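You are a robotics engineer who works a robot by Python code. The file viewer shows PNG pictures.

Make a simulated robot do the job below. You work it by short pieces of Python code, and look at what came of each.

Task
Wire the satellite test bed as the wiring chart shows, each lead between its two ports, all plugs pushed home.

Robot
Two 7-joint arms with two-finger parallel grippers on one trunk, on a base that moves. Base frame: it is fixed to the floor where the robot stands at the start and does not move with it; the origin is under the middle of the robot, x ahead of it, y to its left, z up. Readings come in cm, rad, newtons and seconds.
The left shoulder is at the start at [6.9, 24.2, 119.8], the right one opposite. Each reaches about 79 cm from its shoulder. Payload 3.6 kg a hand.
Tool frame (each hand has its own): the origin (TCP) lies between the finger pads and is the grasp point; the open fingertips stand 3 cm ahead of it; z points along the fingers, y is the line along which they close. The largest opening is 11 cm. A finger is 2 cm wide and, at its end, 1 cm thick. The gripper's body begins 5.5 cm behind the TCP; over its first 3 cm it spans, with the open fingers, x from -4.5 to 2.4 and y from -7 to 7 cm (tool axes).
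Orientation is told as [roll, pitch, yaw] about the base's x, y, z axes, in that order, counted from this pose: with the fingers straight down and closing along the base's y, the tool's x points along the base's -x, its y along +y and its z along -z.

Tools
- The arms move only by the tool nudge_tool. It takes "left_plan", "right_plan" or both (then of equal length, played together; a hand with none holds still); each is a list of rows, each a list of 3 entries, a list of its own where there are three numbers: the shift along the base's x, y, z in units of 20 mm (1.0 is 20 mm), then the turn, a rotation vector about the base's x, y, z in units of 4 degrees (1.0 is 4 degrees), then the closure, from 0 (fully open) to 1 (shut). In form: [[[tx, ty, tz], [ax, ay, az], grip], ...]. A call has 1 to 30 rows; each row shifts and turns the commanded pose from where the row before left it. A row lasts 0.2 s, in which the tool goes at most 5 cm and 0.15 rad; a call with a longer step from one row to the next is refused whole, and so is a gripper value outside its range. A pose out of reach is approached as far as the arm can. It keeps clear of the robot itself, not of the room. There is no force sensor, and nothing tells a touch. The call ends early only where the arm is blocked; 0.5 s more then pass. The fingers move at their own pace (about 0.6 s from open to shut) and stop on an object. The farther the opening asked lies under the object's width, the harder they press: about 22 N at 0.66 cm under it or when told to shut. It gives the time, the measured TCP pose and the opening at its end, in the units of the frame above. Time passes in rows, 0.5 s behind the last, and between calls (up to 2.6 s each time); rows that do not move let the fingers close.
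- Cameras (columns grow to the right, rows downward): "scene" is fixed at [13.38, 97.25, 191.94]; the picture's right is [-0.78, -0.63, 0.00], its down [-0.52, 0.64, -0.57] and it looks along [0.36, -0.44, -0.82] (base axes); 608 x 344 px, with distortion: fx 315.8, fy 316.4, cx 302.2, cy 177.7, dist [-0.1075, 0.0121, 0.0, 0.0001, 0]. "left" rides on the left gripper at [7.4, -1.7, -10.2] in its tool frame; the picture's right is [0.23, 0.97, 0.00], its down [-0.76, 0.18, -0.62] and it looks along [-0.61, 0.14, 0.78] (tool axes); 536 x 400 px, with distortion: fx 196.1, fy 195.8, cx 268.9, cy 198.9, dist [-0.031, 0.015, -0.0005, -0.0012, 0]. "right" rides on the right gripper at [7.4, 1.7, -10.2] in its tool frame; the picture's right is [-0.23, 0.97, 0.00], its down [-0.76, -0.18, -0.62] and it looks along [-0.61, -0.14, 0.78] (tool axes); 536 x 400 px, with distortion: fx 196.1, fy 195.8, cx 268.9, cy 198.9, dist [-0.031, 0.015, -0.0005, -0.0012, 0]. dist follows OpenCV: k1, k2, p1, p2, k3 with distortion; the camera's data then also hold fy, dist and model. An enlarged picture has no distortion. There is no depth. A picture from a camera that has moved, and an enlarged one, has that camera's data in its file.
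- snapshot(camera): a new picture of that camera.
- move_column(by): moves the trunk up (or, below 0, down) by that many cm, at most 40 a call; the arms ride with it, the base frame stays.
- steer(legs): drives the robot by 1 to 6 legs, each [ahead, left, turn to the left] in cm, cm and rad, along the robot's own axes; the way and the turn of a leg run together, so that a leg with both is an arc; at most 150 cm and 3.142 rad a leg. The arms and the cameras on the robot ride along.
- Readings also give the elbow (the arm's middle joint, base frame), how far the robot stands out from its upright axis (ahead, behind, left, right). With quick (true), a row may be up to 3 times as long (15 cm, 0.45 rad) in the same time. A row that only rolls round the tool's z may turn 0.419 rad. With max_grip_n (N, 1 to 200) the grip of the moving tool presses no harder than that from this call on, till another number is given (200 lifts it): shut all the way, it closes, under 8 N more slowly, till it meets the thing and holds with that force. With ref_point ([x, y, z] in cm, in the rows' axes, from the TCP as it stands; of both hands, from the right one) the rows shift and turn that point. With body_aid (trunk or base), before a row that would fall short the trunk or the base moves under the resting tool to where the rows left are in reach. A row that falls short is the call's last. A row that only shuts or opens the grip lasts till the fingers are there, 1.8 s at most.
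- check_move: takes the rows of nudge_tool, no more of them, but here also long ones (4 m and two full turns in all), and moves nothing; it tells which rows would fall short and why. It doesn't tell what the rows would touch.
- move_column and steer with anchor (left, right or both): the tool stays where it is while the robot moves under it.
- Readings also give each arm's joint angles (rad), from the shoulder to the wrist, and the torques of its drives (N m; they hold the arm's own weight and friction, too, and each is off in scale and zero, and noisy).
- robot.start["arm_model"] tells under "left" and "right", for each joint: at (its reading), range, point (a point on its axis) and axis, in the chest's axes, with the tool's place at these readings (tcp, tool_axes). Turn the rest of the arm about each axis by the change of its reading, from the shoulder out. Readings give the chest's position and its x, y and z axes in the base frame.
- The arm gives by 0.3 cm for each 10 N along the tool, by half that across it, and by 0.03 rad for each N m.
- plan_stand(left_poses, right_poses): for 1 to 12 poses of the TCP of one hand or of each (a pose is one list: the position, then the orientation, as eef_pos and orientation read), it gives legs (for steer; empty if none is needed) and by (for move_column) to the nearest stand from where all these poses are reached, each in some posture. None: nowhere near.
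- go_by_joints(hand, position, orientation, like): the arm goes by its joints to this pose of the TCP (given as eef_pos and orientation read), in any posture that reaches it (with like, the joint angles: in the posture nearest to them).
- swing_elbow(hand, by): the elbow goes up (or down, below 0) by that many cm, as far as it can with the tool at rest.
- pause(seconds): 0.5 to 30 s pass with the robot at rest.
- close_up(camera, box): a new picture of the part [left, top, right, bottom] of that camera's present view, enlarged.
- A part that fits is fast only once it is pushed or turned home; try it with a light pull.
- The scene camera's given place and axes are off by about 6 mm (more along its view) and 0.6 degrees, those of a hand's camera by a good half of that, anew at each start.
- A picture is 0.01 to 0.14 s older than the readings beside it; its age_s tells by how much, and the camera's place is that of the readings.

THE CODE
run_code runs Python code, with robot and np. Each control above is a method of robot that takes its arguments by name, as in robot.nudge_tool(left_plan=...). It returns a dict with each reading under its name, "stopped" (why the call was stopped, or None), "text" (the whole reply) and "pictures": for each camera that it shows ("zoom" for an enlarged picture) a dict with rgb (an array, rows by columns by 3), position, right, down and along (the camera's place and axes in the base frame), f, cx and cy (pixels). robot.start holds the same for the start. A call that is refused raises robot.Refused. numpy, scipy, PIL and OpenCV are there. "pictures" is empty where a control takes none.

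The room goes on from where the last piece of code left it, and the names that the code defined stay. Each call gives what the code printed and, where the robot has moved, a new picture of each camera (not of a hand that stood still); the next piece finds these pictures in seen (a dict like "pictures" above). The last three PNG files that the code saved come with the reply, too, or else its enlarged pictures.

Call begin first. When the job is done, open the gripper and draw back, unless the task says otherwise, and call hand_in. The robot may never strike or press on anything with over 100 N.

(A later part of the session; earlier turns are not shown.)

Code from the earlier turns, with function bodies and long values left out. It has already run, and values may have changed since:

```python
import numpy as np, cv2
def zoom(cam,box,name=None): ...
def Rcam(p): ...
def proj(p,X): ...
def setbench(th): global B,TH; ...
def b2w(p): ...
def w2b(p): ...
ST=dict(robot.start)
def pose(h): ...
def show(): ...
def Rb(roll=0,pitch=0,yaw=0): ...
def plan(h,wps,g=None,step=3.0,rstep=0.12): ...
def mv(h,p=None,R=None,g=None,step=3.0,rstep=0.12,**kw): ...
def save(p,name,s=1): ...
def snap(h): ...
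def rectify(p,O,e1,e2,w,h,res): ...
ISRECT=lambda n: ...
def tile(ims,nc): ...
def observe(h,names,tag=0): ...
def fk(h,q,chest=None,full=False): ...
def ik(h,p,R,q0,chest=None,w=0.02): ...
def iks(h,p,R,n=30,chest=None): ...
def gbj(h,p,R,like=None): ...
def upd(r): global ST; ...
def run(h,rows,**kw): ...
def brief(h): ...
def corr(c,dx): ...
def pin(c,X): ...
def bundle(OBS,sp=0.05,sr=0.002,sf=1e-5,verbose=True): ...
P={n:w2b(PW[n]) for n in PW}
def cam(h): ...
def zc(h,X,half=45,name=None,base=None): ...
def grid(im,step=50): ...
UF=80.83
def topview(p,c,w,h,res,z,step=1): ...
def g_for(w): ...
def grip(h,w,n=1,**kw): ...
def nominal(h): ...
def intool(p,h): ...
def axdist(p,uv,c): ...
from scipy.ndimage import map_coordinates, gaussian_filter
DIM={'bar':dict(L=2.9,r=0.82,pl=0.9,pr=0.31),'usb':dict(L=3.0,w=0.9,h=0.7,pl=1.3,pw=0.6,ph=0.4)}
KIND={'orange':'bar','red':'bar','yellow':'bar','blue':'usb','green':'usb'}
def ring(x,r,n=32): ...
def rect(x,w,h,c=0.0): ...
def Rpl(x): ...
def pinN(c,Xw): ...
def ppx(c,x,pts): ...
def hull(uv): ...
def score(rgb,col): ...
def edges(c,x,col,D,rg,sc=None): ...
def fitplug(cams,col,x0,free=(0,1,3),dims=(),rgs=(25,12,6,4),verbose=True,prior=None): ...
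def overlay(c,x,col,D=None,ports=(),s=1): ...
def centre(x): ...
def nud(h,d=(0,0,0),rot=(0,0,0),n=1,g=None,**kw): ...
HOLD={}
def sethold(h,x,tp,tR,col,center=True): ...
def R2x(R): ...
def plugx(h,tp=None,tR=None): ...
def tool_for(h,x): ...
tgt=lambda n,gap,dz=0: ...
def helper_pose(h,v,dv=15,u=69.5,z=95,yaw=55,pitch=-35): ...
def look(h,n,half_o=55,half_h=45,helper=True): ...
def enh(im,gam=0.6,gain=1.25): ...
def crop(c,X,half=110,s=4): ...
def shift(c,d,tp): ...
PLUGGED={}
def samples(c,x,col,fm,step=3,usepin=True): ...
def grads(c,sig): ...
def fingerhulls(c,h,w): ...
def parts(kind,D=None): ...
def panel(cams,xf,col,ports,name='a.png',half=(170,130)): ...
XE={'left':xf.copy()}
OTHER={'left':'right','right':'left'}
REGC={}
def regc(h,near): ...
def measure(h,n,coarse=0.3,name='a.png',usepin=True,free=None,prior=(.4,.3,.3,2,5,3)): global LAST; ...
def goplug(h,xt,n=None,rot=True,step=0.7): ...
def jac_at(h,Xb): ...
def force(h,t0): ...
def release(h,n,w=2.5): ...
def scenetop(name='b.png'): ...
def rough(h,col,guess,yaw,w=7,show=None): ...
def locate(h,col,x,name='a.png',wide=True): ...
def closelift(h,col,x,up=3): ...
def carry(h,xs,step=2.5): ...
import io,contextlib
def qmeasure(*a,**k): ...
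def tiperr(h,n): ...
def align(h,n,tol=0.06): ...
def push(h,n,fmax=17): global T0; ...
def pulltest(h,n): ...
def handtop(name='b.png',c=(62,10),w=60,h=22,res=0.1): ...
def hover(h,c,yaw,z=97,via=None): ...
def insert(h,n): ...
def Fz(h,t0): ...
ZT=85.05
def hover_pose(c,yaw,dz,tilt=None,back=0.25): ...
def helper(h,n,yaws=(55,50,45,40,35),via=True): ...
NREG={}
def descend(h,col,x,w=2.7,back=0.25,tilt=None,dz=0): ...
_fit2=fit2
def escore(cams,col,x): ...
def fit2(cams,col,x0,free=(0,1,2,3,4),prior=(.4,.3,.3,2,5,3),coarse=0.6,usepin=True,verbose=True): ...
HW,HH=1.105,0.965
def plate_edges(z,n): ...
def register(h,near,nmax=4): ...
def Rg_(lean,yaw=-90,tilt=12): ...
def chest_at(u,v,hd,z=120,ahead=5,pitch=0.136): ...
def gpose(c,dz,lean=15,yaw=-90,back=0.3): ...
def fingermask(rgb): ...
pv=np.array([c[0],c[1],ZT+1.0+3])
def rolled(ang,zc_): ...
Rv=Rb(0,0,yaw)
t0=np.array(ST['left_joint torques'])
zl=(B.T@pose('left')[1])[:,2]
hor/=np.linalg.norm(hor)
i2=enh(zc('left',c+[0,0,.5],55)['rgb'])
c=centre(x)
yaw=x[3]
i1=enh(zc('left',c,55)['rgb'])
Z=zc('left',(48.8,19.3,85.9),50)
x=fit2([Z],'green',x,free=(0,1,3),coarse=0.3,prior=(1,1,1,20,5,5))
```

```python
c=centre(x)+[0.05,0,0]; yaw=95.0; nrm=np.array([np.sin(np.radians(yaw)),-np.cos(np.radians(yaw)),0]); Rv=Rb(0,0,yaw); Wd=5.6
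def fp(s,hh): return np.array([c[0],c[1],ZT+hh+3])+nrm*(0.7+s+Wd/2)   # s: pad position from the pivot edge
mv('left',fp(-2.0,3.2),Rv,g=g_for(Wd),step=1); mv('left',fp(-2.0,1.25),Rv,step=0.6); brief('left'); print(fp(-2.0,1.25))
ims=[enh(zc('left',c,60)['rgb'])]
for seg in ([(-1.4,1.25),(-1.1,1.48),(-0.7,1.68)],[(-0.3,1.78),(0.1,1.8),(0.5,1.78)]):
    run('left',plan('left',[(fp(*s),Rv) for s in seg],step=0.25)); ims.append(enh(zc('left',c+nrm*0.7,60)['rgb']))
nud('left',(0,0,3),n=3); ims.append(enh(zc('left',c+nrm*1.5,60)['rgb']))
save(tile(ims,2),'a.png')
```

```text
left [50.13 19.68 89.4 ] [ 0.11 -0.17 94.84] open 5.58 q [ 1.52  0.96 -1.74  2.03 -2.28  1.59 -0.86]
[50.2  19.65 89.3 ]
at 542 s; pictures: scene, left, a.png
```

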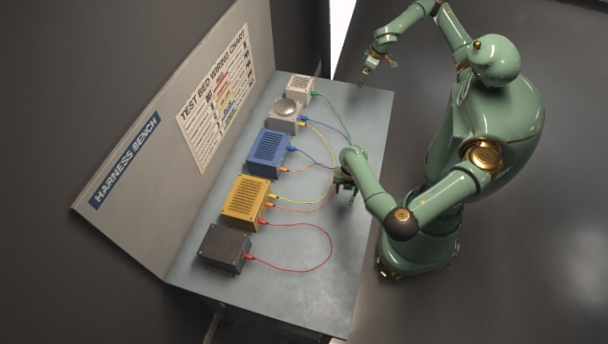

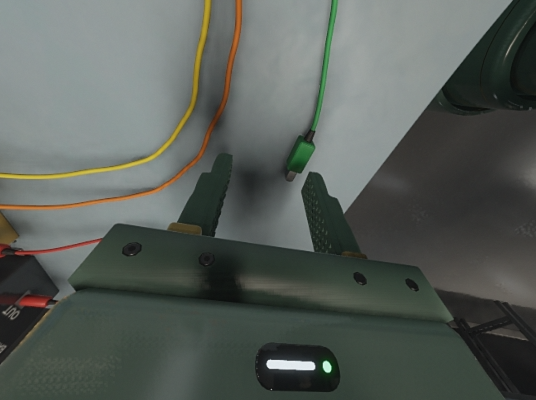

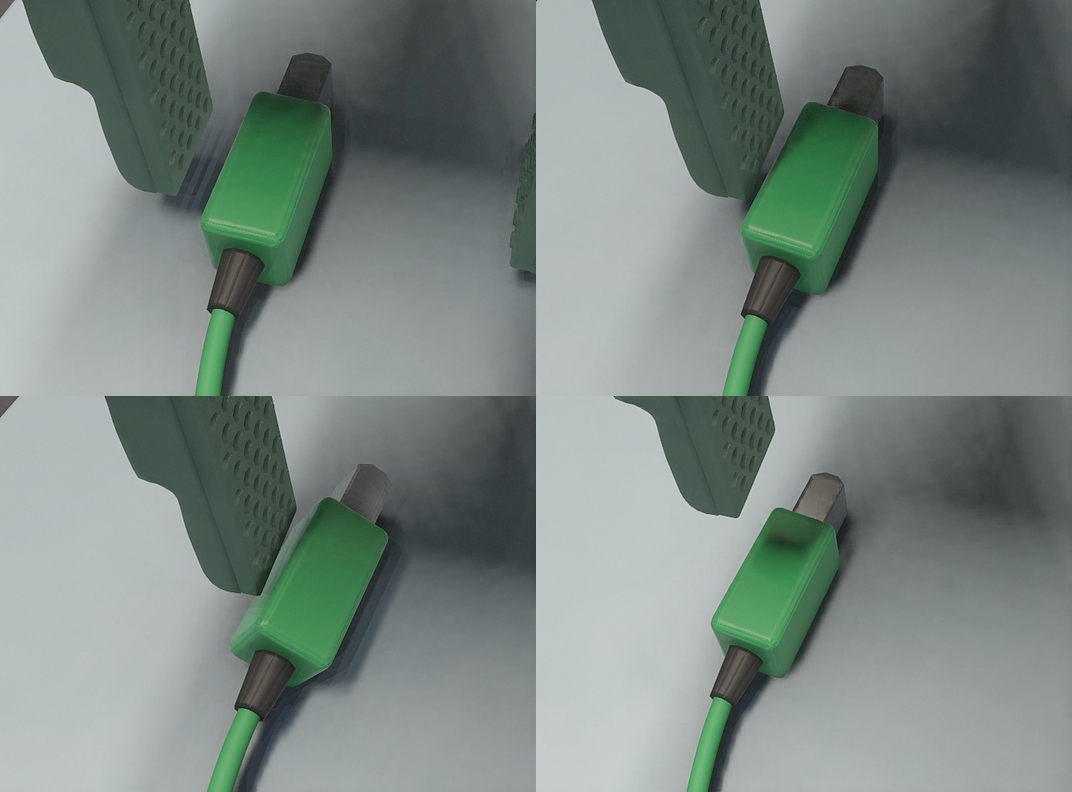

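```python
Z=zc('left',c+nrm*1.2,50)
x,_=fitplug([Z],'green',np.r_[c+nrm*1.1+[-0.1,1.5,0],95,0,90]); x=fit2([Z],'green',x,free=(0,1,3),coarse=0.3,prior=(1,1,1,20,5,5))
c=centre(x); yaw=x[3]; nrm=np.array([np.sin(np.radians(yaw)),-np.cos(np.radians(yaw)),0]); Rv=Rb(0,0,yaw); Wd=5.6
mv('left',fp(-2.0,3.4),Rv,step=1); mv('left',fp(-2.0,1.45),Rv,step=0.6); brief('left'); print(fp(-2.0,1.45))
ims=[enh(zc('left',c+nrm,60)['rgb'])]
for seg in ([(-1.4,1.45),(-1.0,1.68),(-0.5,1.8)],[(0.1,1.85),(0.6,1.8)],[(1.1,1.7),(1.6,1.6)]):
    run('left',plan('left',[(fp(*s),Rv) for s in seg],step=0.25)); ims.append(enh(zc('left',c+nrm,60)['rgb']))
save(tile(ims,2),'a.png')
```

```text
green fit [49.88 20.71 85.92 91.13  0.   90.  ] {} n 107 med 1.25
green fit2 [49.9  20.73 85.92 89.    0.   90.  ] d [ 0.02  0.02  0.   -2.13  0.    0.  ] n [191] med 0.99 {'right': 7, 'left': 7}
left [51.42 19.13 89.54] [ 0.23 -0.11 88.88] open 5.58 q [ 1.54  0.92 -1.75  1.98 -2.26  1.59 -0.98]
[51.37 19.21 89.5 ]
at 549 s; pictures: scene, left, a.png
```

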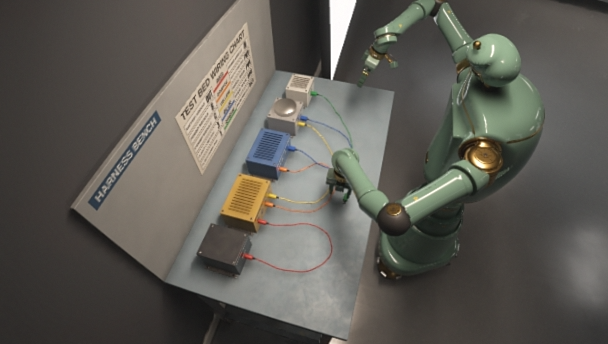

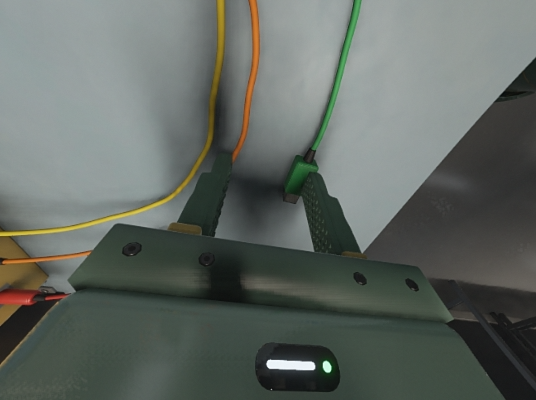

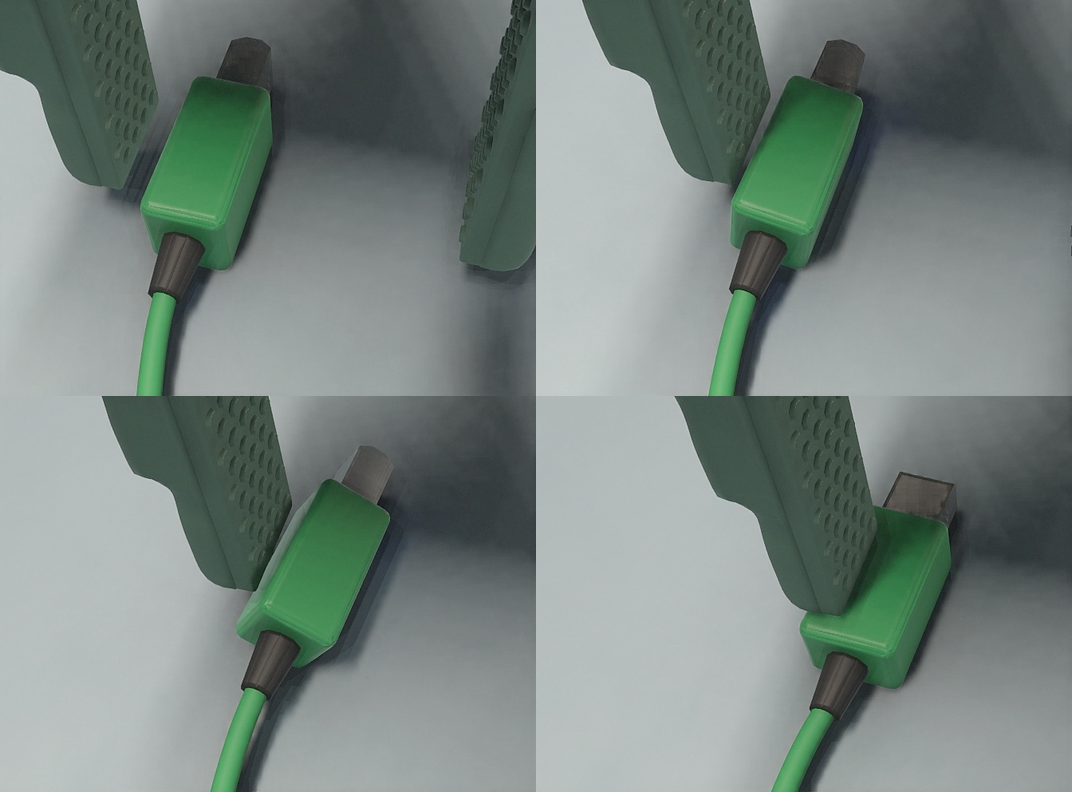

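```python
nud('left',(0,0,3),n=3)
c2=c+nrm*2.7; hover('left',c2,85,z=93)
x,Z=locate('left','green',np.r_[c2+[0.1,1.5,0],85,0,0],'c.png')
```

```text
left [52.49 18.14 92.95] [ -0.   -11.97  84.81] open 3.5 q [ 1.7   0.78 -1.85  1.98 -2.35  1.82 -1.01]
green fit2 [52.52 20.81 85.76 87.1   0.    0.  ] d [-0.01  0.02  0.   -0.57  0.    0.  ] n [214] med 0.97 {'right': 7, 'left': 7}
at 550 s; pictures: scene, left, c.png
```

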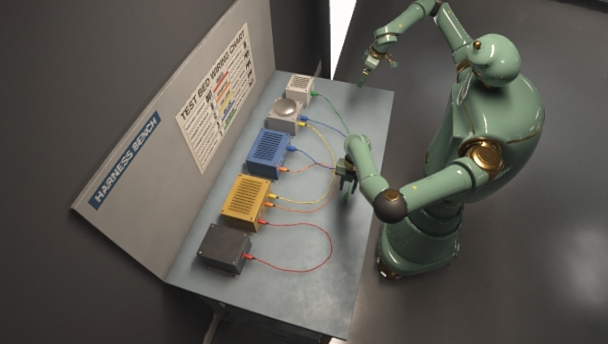

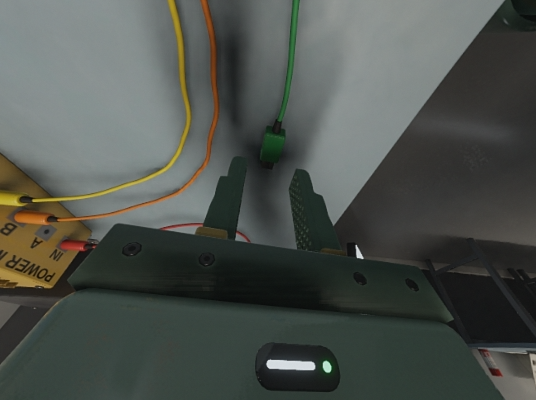

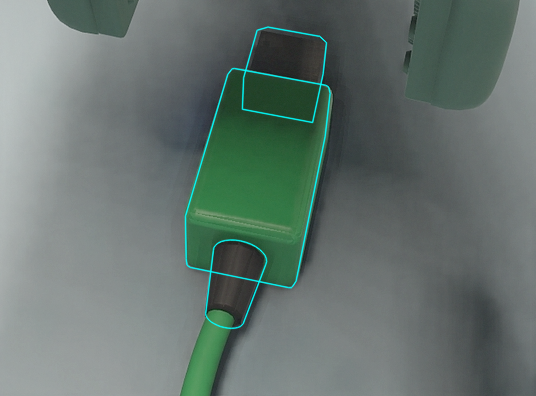

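```python
x,Z=descend('left','green',x,w=3.0,back=0.35)
closelift('left','green',x)
assert 1.6<ST['left_opening']<1.78
carry('left',[[55,17,96,60,0,0],[60,11,100,0,0,0]],step=1.5)
zoom('scene',[270,80,400,220],'b.png')
r=upd(robot.steer(legs=[[10,0,0]]))
carry('left',[[77,11,96,0,0,0],tgt('fc1',2.6,0.7)],step=1.5)
helper('right','fc1')
XE['left']=plugx('left')
xf=measure('left','fc1',coarse=0.6,name='c.png')
```

```text
green fit2 [52.59 20.76 85.76 86.78  0.    0.  ] d [ 0.07 -0.05  0.   -0.32  0.    0.  ] n [262] med 1.04 {'right': 7, 'left': 7}
green fit2 [52.6  20.85 85.76 86.61  0.    0.  ] d [ 0.01  0.08  0.   -0.17  0.    0.  ] n [248] med 0.87 {'right': 7, 'left': 7}
left [52.76 18.36 88.46] [  0.11 -12.2   86.93] open 3.0 q [ 1.6   0.75 -1.86  1.91 -2.39  1.74 -0.95]
want [52.45 18.38 88.42] 86.6 err [ 0.31 -0.01  0.04]
hold [-1.84  0.    3.16] axis [-0.98  0.    0.21] tilt 12.2
opening 1.74
left [52.59 18.58 91.56] [  0.11 -11.75  86.99] open 1.74 q [ 1.67  0.78 -1.85  1.95 -2.36  1.79 -0.97]
left [ 57.42  10.79 102.63] [ -0.11 -12.2   -0.05] open 1.71 q [ 1.97  0.67 -1.86  1.93 -2.08  1.56 -2.34]
plug [59.89 10.78 99.93 -0.07  0.   -0.11]
left [75.82 11.15 92.31] [ -0.11 -12.2    0.07] open 1.71 q [ 1.73  0.51 -1.9   1.49 -2.09  1.35 -2.48]
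plug [78.29 11.15 89.61  0.04  0.   -0.11]
right [69.43 -3.7  95.03] [  0.11 -35.24  54.9 ] open 10.99 q [ 1.83  0.37 -2.03  1.78 -2.15  0.71 -2.63]
 reg left ['fc1v', 'fc1z', 'fc2v', 'fc2z', 'fc2z', 'fc3v', 'pwCv', 'pwCv', 'pwCz'] [-0.14  0.11  0.05] res [-0.2  0.3 -0.1 -0.1 -0.2  0.4  0.1 -0.2 -0.3]
 reg right ['fc1v', 'fc1v', 'fc1z', 'fc1z', 'fc2v', 'fc2v', 'fc2z', 'fc2z', 'pwCv', 'pwCz', 'wdPv', 'wdPv', 'wdPz'] [-0.06  0.05  0.  ] res [-0.4 31.9  0.3 -0.4  0.3 24.2  8.1 -0.9 -0.1  0.8  0.  -0.1  7.6]
green fit2 [78.2  11.18 89.78 -0.01 -0.26 -0.24] d [-0.1   0.01  0.15 -0.03 -0.21 -0.01]  n  13.1 13.1 {'right': 9, 'left': 9}
 tip - port [-1.28 -0.16  0.68] gap 2.63 angles [-0.01 -0.26 -0.24] open 1.71
at 566 s; pictures: scene, right, left, a.png, b.png, c.png
```

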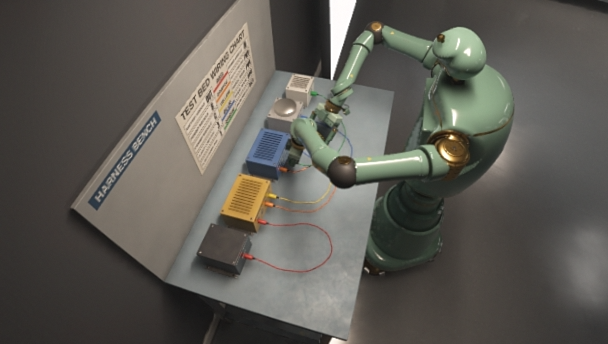

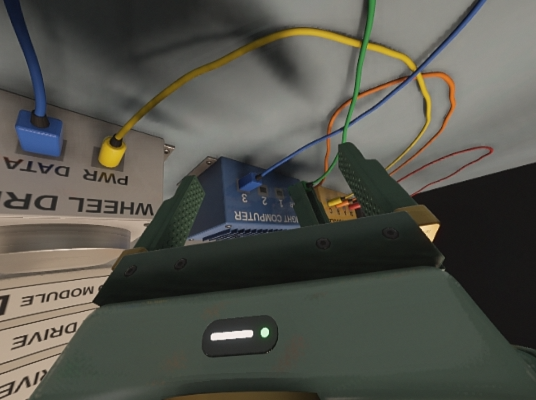

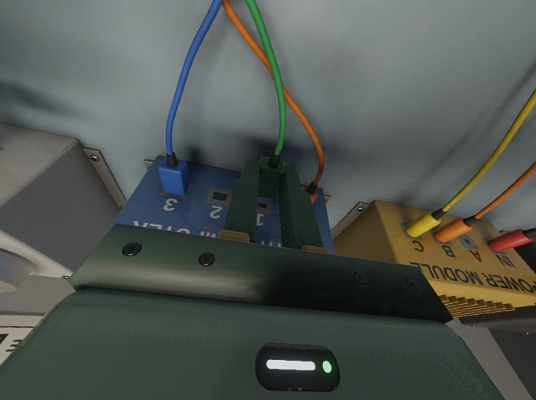

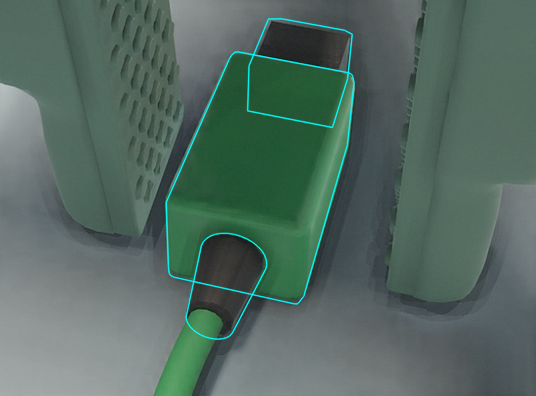

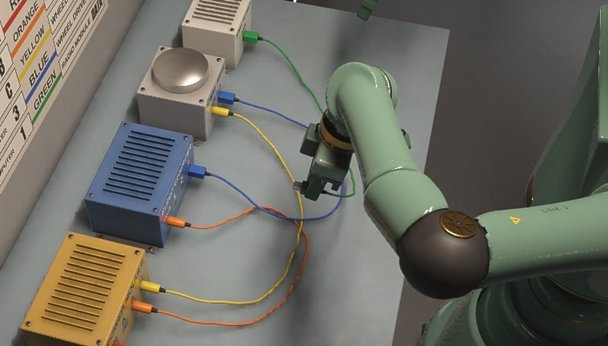

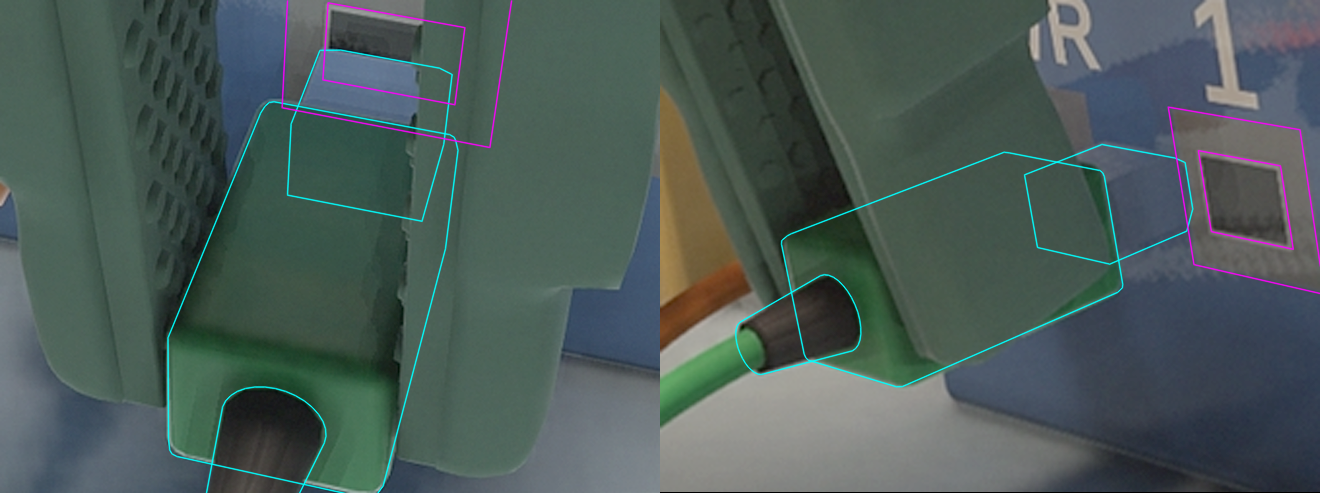

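```python
print(align('left','fc1'))
```

```text
tip - port [-0.32 -0.    0.08] gap 1.67 angles [-0.31 -0.03 -0.56] open 1.71 |  16.9 16.5 {'right': 7, 'left': 8}
 tip - port [-0.19  0.12  0.04] gap 1.54 angles [-0.23 -0.1  -0.62] open 1.71 |  17.4 17.4 {'right': 8, 'left': 8}
 tip - port [-0.03 -0.02 -0.22] gap 1.38 angles [-0.64  0.81 -7.94] open 1.71 |  13.0 12.6 {'right': 6, 'left': 8}
 tip - port [-0.47 -0.07  0.24] gap 1.82 angles [ 0.22 -0.7   3.34] open 1.71 |  17.0 16.7 {'right': 6, 'left': 8}
 tip - port [-0.14  0.12 -0.19] gap 1.49 angles [0.36 0.83 5.98] open 1.71 |  15.3 15.3 {'right': 7, 'left': 10}
False
at 569 s; pictures: scene, left, a.png
```

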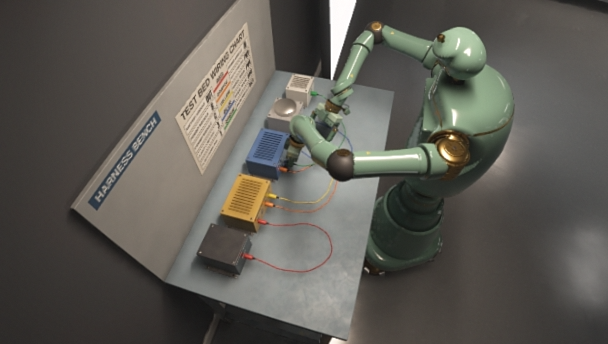

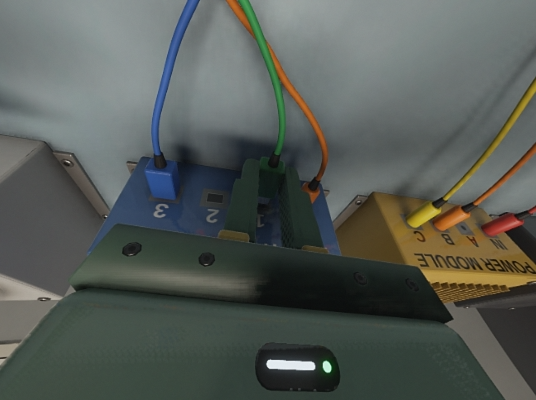

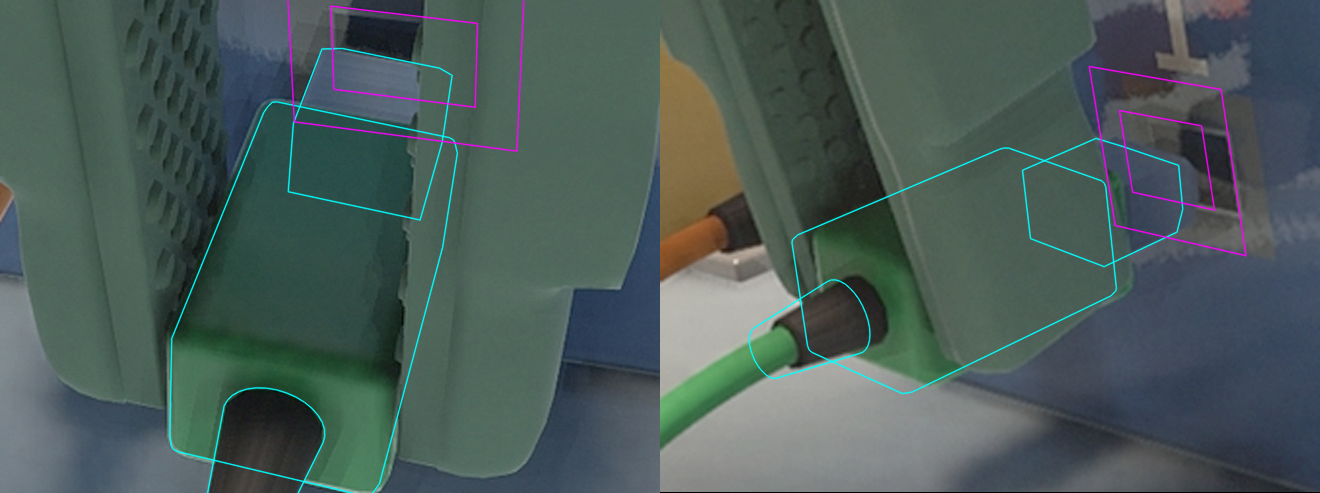

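```python
brief('left'); nud('left',(-0.6,0,0.1),n=2)
mv('left',*tool_for('left',tgt('fc1',2.2,0.0)),step=0.5,rstep=0.03); brief('left')
def plate_edges(z,n):
    res=0.0125; im,G,uv=rectify(z,P[n],(0,-1,0),(0,0,-1),1.6,1.6,res); N=im.shape[0]; c=(N-1)/2
    f=gaussian_filter(np.log(im.astype(float)+12),(1.5,1.5,0)); out=[]
    fm=cv2.dilate((fingermask(im)|((im[...,0]>240)&(im[...,1]<20))).astype(np.uint8),np.ones((9,9)))>0
    sat=gaussian_filter(im.astype(float),(2,2,0)); sat=(sat.max(2)-sat.min(2))/(sat.max(2)+10)
    for ax,hl,ho in ((1,HW,HH),(0,HH,HW)):
        g=np.linalg.norm(np.gradient(f,axis=ax),axis=2); m=fm; sa=sat
        if ax==0: g=g.T; m=fm.T; sa=sat.T
        rows=np.arange(int(c-ho/res*0.9),int(c+ho/res*0.9))
        for s in (-1,1):
            e=c+s*hl/res; lo=int(e-0.33/res); hi=int(e+0.33/res); sub=g[rows,lo:hi]
            pk=(sub>=np.roll(sub,1,1))&(sub>np.roll(sub,-1,1))&(sub>0.01); pk[:,0]=pk[:,-1]=False
            pk&=~m[rows,lo:hi]&(sa[rows][:,np.clip(np.arange(lo,hi)-s*7,0,N-1)]<0.3)
            cnt=cv2.dilate(pk.astype(np.uint8),np.ones((1,3))).sum(0)/len(rows); cands=[]
            for j in np.argsort(-cnt):
                if cnt[j]<0.3 or len(cands)>=3: break
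                if all(abs(j-k)>5 for k in cands): cands.append(j)
            for j in cands:
                rr,cc=np.nonzero(pk[:,max(0,j-2):j+3]); pm=lo+max(0,j-2)+cc.mean(); rm=rows[rr].mean(); xy=((pm,rm) if ax==1 else (rm,pm))
                X=P[n]+np.array([0,-(xy[0]-c)*res,-(xy[1]-c)*res]); k=1 if ax==1 else 2
                out.append((n,z,pinN(z,b2w([X]))[0],k,P[n][k]-s*hl,cnt[j]))
    return out
def register(h,near,nmax=5):
    base=snap(h); obs=[]; tp=pose(h)[0]; k=0
    for n in sorted(P,key=lambda n:np.linalg.norm(P[n]-np.array(near))):
        uv=proj(base,b2w(P[n])); d=b2w(P[n])-base['position']
        if d@base['along']<=0.5*np.linalg.norm(d) or not(8<uv[0]<528 and 15<uv[1]<255): continue
        e=plate_edges(zc(h,P[n],45,base=base),n); obs+=e; k+=len(e)>0
        if k>=nmax: break
    sg=np.array([0.015+0.0012*abs(P[o[0]][1]-near[1]) for o in obs]); pr=np.array([.1]*3+[.0012]*3)
    def res(d):
        r=[]
        for n,z,q,k,val,w in obs:
            zz=shift(z,d,tp); v=w2b(Rcam(zz).T@np.array([(q[0]-z['cx'])/z['f'],(q[1]-z['cy'])/z.get('fy',z['f']),1])); o=w2b(zz['position'])
            X=o+v*(P[n][0]-o[0])/v[0]; r.append(X[k]-val)
        return np.array(r)/sg
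    r0=res(np.zeros(6)); J=np.stack([(res(np.eye(6)[i]*pr[i])-r0) for i in range(6)],1); W=np.array([o[5] for o in obs])
    Gs=np.stack(np.meshgrid(*[np.arange(-3,3.01,.2)]*3,indexing='ij'),-1).reshape(-1,3)
    sc=(W*np.exp(-0.5*((r0+Gs@J[:,:3].T)/1.5)**2)).sum(1)-0.06*(Gs**2).sum(1); y=np.r_[Gs[sc.argmax()],0,0,0]
    for it in range(3):
        inl=abs(r0+J@y)<2.5; y=np.linalg.solve(J[inl].T@J[inl]+np.eye(6),-J[inl].T@r0[inl])
    print(' reg',h,[o[0]+'vz'[o[3]-1] for o,i in zip(obs,inl) if i],w2b(y[:3]*.1),'rms',np.round((r0+J@y)[inl].std(),2),'of',len(obs)); NREG[h]=int(inl.sum())
    return lambda c:shift(c,y*pr,tp)
_fm=fingermask
def measure(h,n,coarse=0.3,name='a.png',usepin=True,free=None,prior=(.4,.3,.3,2,1.5,3)):
    global LAST,fingermask
    col=HOLD[h]['col']; x=XE[h].copy(); o=OTHER[h]
    if ST[h+'_opening']<1.9 and free is None: x[3:]=plugx(h)[3:]
    Zo=regc(h,x[:3])(zc(h,x[:3]+[-1.2,0,0],55)); Zh=regc(o,x[:3])(zc(o,x[:3]+[-0.5,0,0],45))
    def fm2(rgb):
        f=gaussian_filter(rgb.astype(float),(1,1,0))+2
        return _fm(rgb)&(f[...,1]<f[...,0]*1.45)&(f[...,1]<f[...,2]*1.35)
    if col=='green': fingermask=fm2
    try: xf=fit2([Zo,Zh],col,x,coarse=coarse,usepin=usepin,free=free or (0,1,2,4),prior=prior)
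    finally: fingermask=_fm
    XE[h]=xf; LAST=(Zo,Zh)
    tip=xf[:3]+Rpl(xf)@np.array([DIM[KIND[col]]['pl'],0,0])
    print(' tip - port',tip-np.r_[UF,P[n][1:]],'gap',round(UF-xf[0],2),'angles',xf[3:],'open',ST[h+'_opening'])
    if name: panel([Zo,Zh],xf,col,[n],name)
    return xf
REGC.clear(); XE['left']=plugx('left'); xf=measure('left','fc1',coarse=0.5)
```

```text
left [76.71 11.26 91.74] [  4.76 -12.2   -0.22] open 1.71 q [ 1.74  0.44 -1.95  1.41 -2.11  1.39 -2.49]
left [76.04 11.62 91.74] [ -0.06 -12.09  -0.16] open 1.71 q [ 1.72  0.51 -1.91  1.47 -2.09  1.33 -2.5 ]
 reg left ['fc1v', 'fc1z', 'fc2v', 'fc2v', 'fc2z', 'fc2z', 'fc3v', 'fc3z', 'pwCv', 'pwCz', 'pwBv', 'pwBz'] [-0.14  0.    0.05] rms 0.21 of 13
 reg right ['fc1v', 'fc1v', 'fc1z', 'fc1z', 'fcPv', 'fc2v', 'fc2v', 'fc2z', 'fc2z', 'fc3v', 'fc3z', 'pwCv', 'pwCz'] [-0.1  -0.01 -0.13] rms 0.55 of 24
green fit2 [78.45 11.5  89.12 -0.17  0.1  -0.06] d [-0.06 -0.12  0.08  0.    0.21  0.  ]  n  28.7 28.7 {'right': 13, 'left': 12}
 tip - port [-1.03  0.15  0.03] gap 2.38 angles [-0.17  0.1  -0.06] open 1.71
at 571 s; pictures: scene, left, a.png
```

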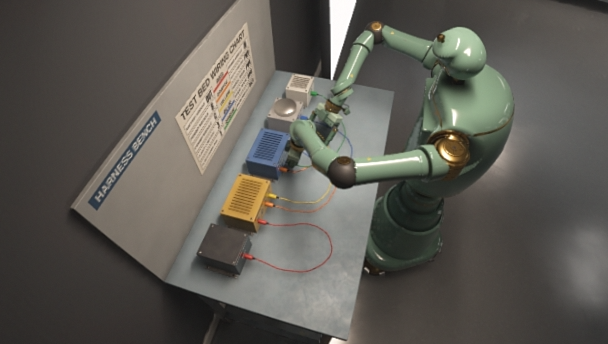

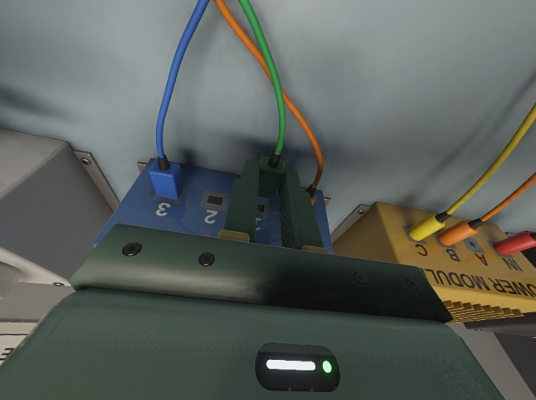

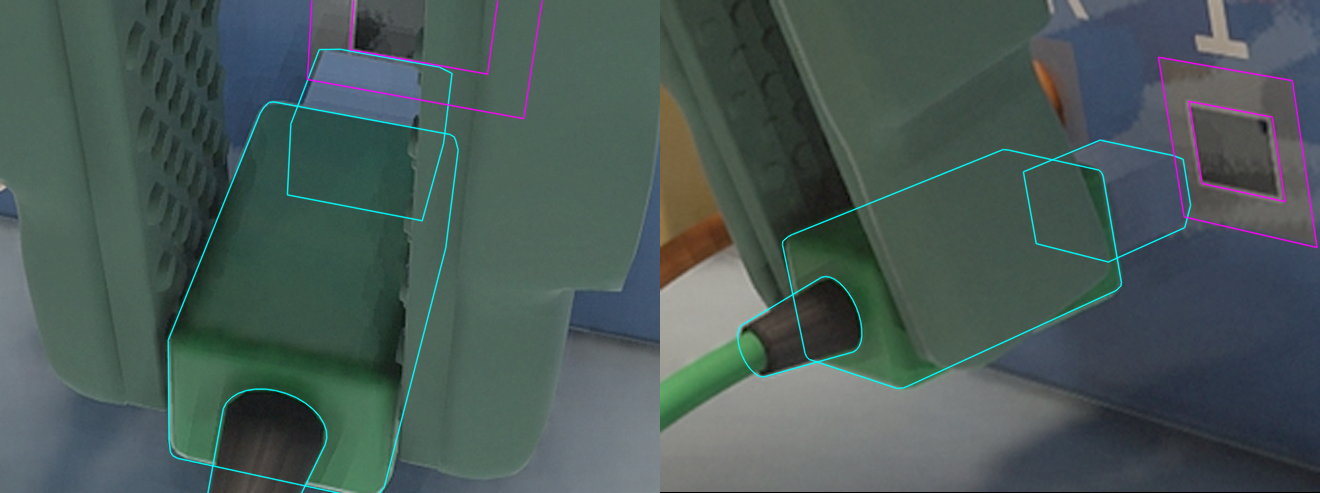

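```python
print(align('left','fc1'))
```

```text
tip - port [-0.19 -0.08  0.01] gap 1.54 angles [-0.23 -0.11 -0.06] open 1.71 |  27.6 27.4 {'right': 12, 'left': 14}
 tip - port [-0.3  -0.05  0.07] gap 1.65 angles [-0.23 -0.09 -0.06] open 1.71 |  28.7 28.7 {'right': 12, 'left': 14}
 tip - port [-0.21  0.07 -0.02] gap 1.56 angles [-0.23 -0.03 -0.06] open 1.71 |  27.8 27.8 {'right': 12, 'left': 13}
 tip - port [-0.23 -0.04 -0.02] gap 1.58 angles [-0.21 -0.11  0.06] open 1.71 |  28.1 27.8 {'right': 11, 'left': 13}
True
at 573 s; pictures: scene, left, a.png
```

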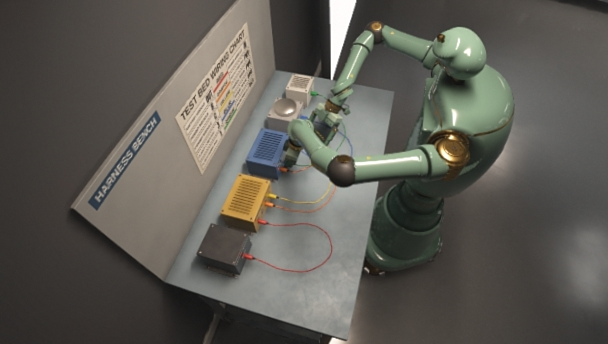

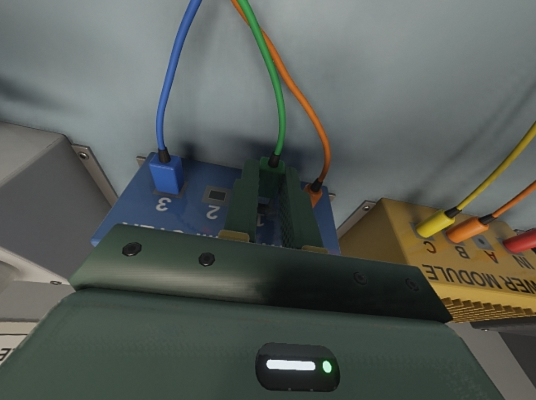

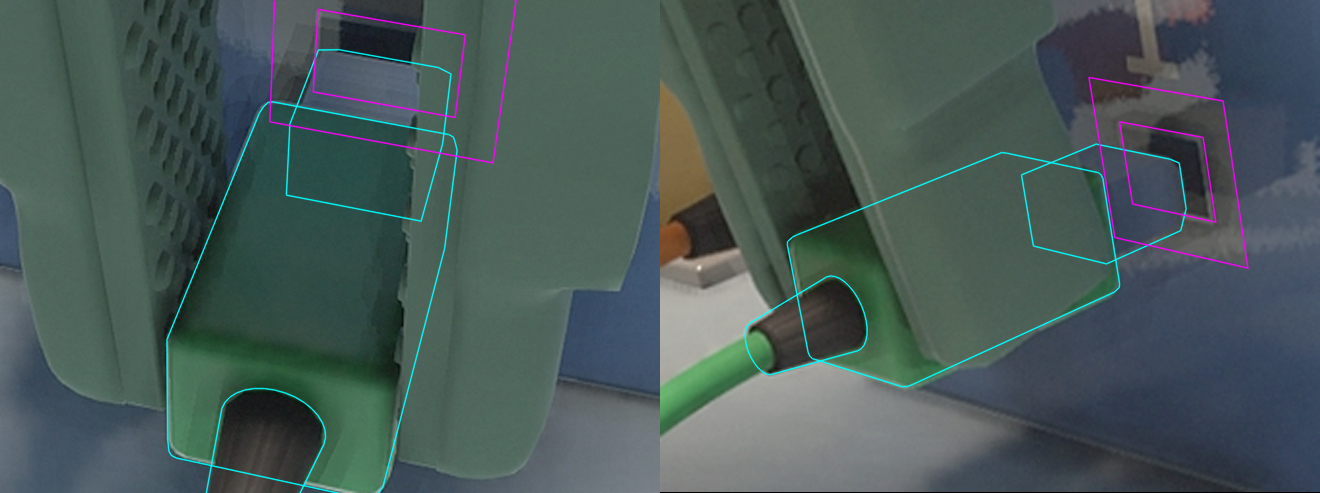

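```python
ok=push('left','fc1'); print('home',ok)
if ok: print('holds',pulltest('left','fc1'))
```

```text
F 1.4  tip - port [0.32 0.02 0.  ] gap 1.03 angles [-0.17  0.14 -0.06] open 1.71 |  28.1 27.9 {'right': 11, 'left': 10}
F 4.4  tip - port [ 0.74 -0.01 -0.  ] gap 0.61 angles [-0.22  0.16 -0.  ] open 1.71 |  28.0 28.0 {'right': 11, 'left': 11}
F 10.2  tip - port [ 0.94 -0.   -0.  ] gap 0.41 angles [-0.14 -0.17  0.11] open 1.71 |  26.7 26.5 {'right': 11, 'left': 11}
F 11.9  tip - port [ 1.35 -0.   -0.01] gap -0.0 angles [ 0.04 -0.44  0.11] open 1.71 |  26.2 26.2 {'right': 9, 'left': 11}
F 16.4  tip - port [ 1.35 -0.   -0.02] gap -0.0 angles [ 0.05 -0.79  0.17] open 1.71 |  26.6 26.6 {'right': 10, 'left': 10}
home True
pull F -3.6  tip - port [ 1.34 -0.03  0.02] gap 0.01 angles [-0.08  0.61  0.11] open 1.71 |  26.3 26.3 {'right': 10, 'left': 11}
holds True
at 579 s; pictures: scene, left, a.png
```

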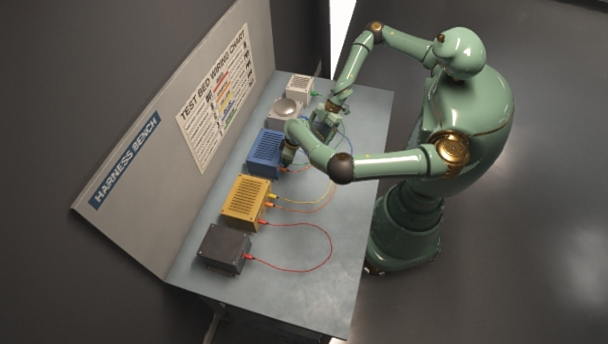

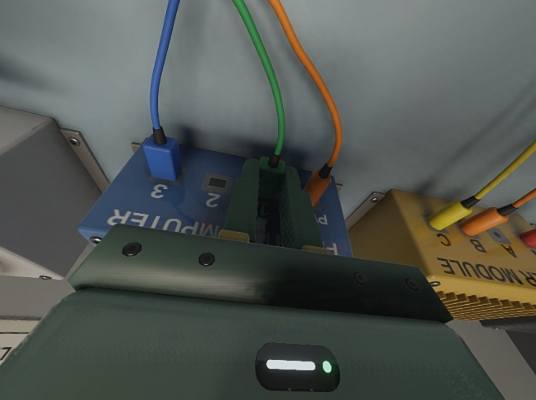

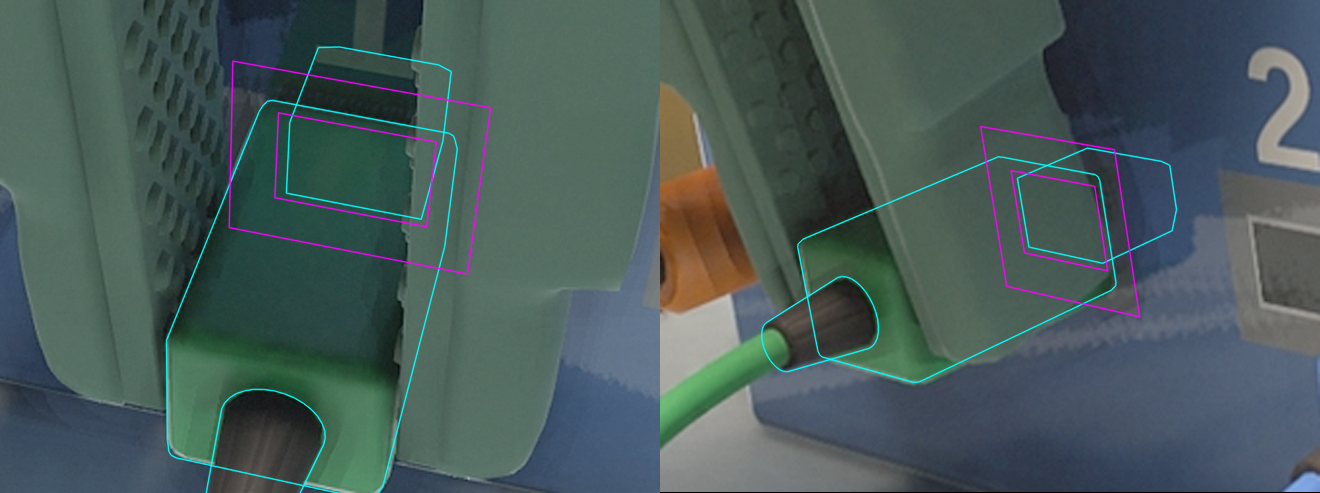

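```python
release('left','fc1',2.5)
mv('left',(66,14,102),Rb(0,-25,0)); mv('left',(68,27,100),Rb(0,-28,15),g=0)
mv('right',(68,-14,100),Rb(0,-28,5),g=0); show()
print(PLUGGED); ims=[]
for n in ['bat','pwI','pwB','pwC','fcP','fc1','fc3','wdP','wdD','rad']:
    col=PLUGGED[n]; h='left' if P[n][1]>8 else 'right'
    z=register(h,P[n])(zc(h,P[n]+[-1.5,0,0],45)) if False else None
    with contextlib.redirect_stdout(io.StringIO()): z=register(h,P[n],3)(zc(h,P[n]+[-1.5,0,0],45))
    x=np.array(tgt(n,0.0)); 
    with contextlib.redirect_stdout(io.StringIO()): xs=_fit2([z],col,x,free=(0,),coarse=0.48,usepin=False)
    print(n,col,'gap',round(UF-xs[0],2))
    C=crop(z,P[n]+[-1.2,0,0.6],170,1); C['rgb']=enh(C['rgb']); im=overlay(C,None,col); cv2.putText(im,n,(4,16),0,0.55,(255,255,0),1); ims.append(im)
save(tile(ims,4),'a.png')
zoom('scene',[170,20,260,180],'b.png')
```

```text
left uvz [ 67.96  26.95 100.13] rpy(b) deg [  0.46 -27.27  14.79] open 11.0 elbow [ 41.02  45.95 123.62] q [ 2.    1.11 -2.02  2.11 -2.45  1.44 -2.19]
right uvz [ 68.07 -13.82  99.88] rpy(b) deg [  0.46 -28.13   4.65] open 10.99 elbow [ 53.39 -41.16 127.29] q [ 2.    0.48 -2.02  2.02 -2.37  1.34 -1.92]
t 586.2 base [18.58 -5.03] 0.41 chest [ 23.4   -5.   120.32] trunk [-31.6, 44.7] out [53.3, 32.1, 58.1, 43.2]
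{'pwB': 'orange', 'fcP': 'orange', 'pwC': 'yellow', 'wdP': 'yellow', 'pwI': 'red', 'bat': 'red', 'fc3': 'blue', 'wdD': 'blue', 'rad': 'green', 'fc1': 'green'}
bat red gap 0.04
pwI red gap 0.06
pwB orange gap 0.05
pwC yellow gap 0.03
fcP orange gap 0.01
fc1 green gap -0.0
fc3 blue gap -0.02
wdP yellow gap 0.03
wdD blue gap 0.03
rad green gap -0.01
at 586 s; pictures: scene, right, left, a.png, b.png
```

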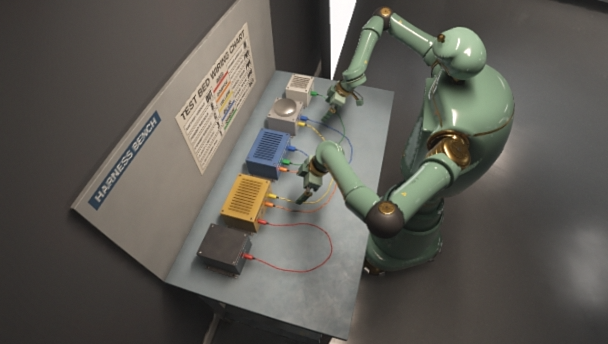

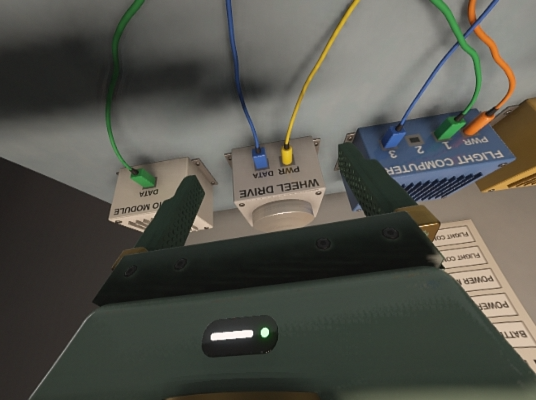

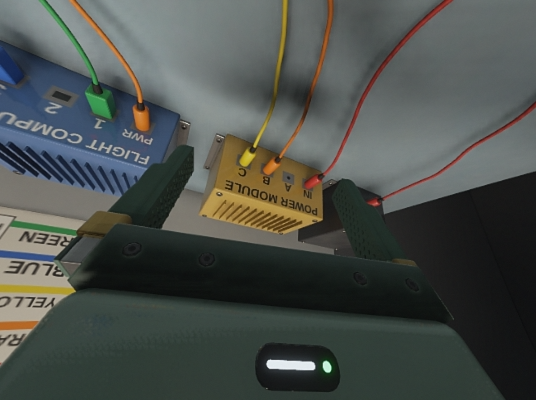

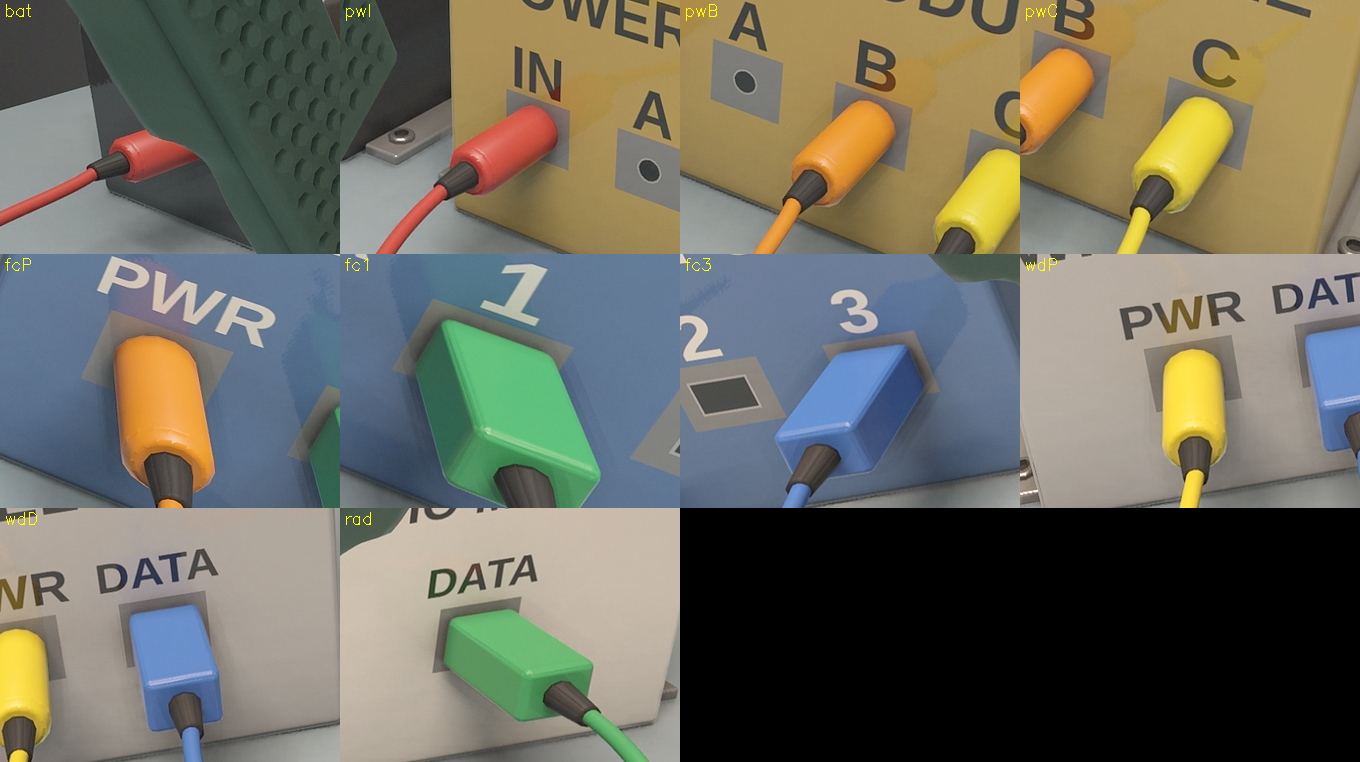

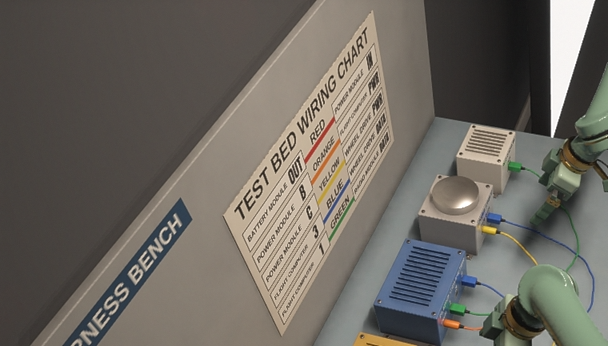

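```python
mv('left',(62,27,112),Rb(0,-28,10),g=0); mv('right',(62,-18,112),Rb(0,-28,0),g=0)
r=upd(robot.steer(legs=[[-25,0,0]])); r=upd(robot.pause(seconds=3)); show()
scenetop('a.png')
z=zoom('scene',[170,15,270,180]); im,G,uv=rectify(z,(105.5,9.5,112),(0,-1,0),(0,0,-1),32,18,0.06); save(im,'b.png')
zoom('scene',[215,185,300,285],'c.png')
```

```text
left uvz [ 36.92  26.95 111.95] rpy(b) deg [ -0.23 -28.07  10.27] open 11.0 elbow [ 10.22  48.2  126.12] q [ 2.31  1.27 -1.9   2.3  -2.27  1.75 -2.48]
right uvz [ 36.53 -18.1  111.94] rpy(b) deg [ -0.06 -27.73   0.35] open 10.99 elbow [ 22.48 -46.25 134.48] q [ 2.32  0.65 -1.9   2.26 -2.11  1.56 -2.01]
t 594.1 base [-6.76 -5.09] 0.3 chest [ -1.82  -4.94 120.26] trunk [-31.6, 44.7] out [46.9, 32.1, 60.0, 47.9]
at 594 s; pictures: scene, right, left, a.png, b.png, c.png
```

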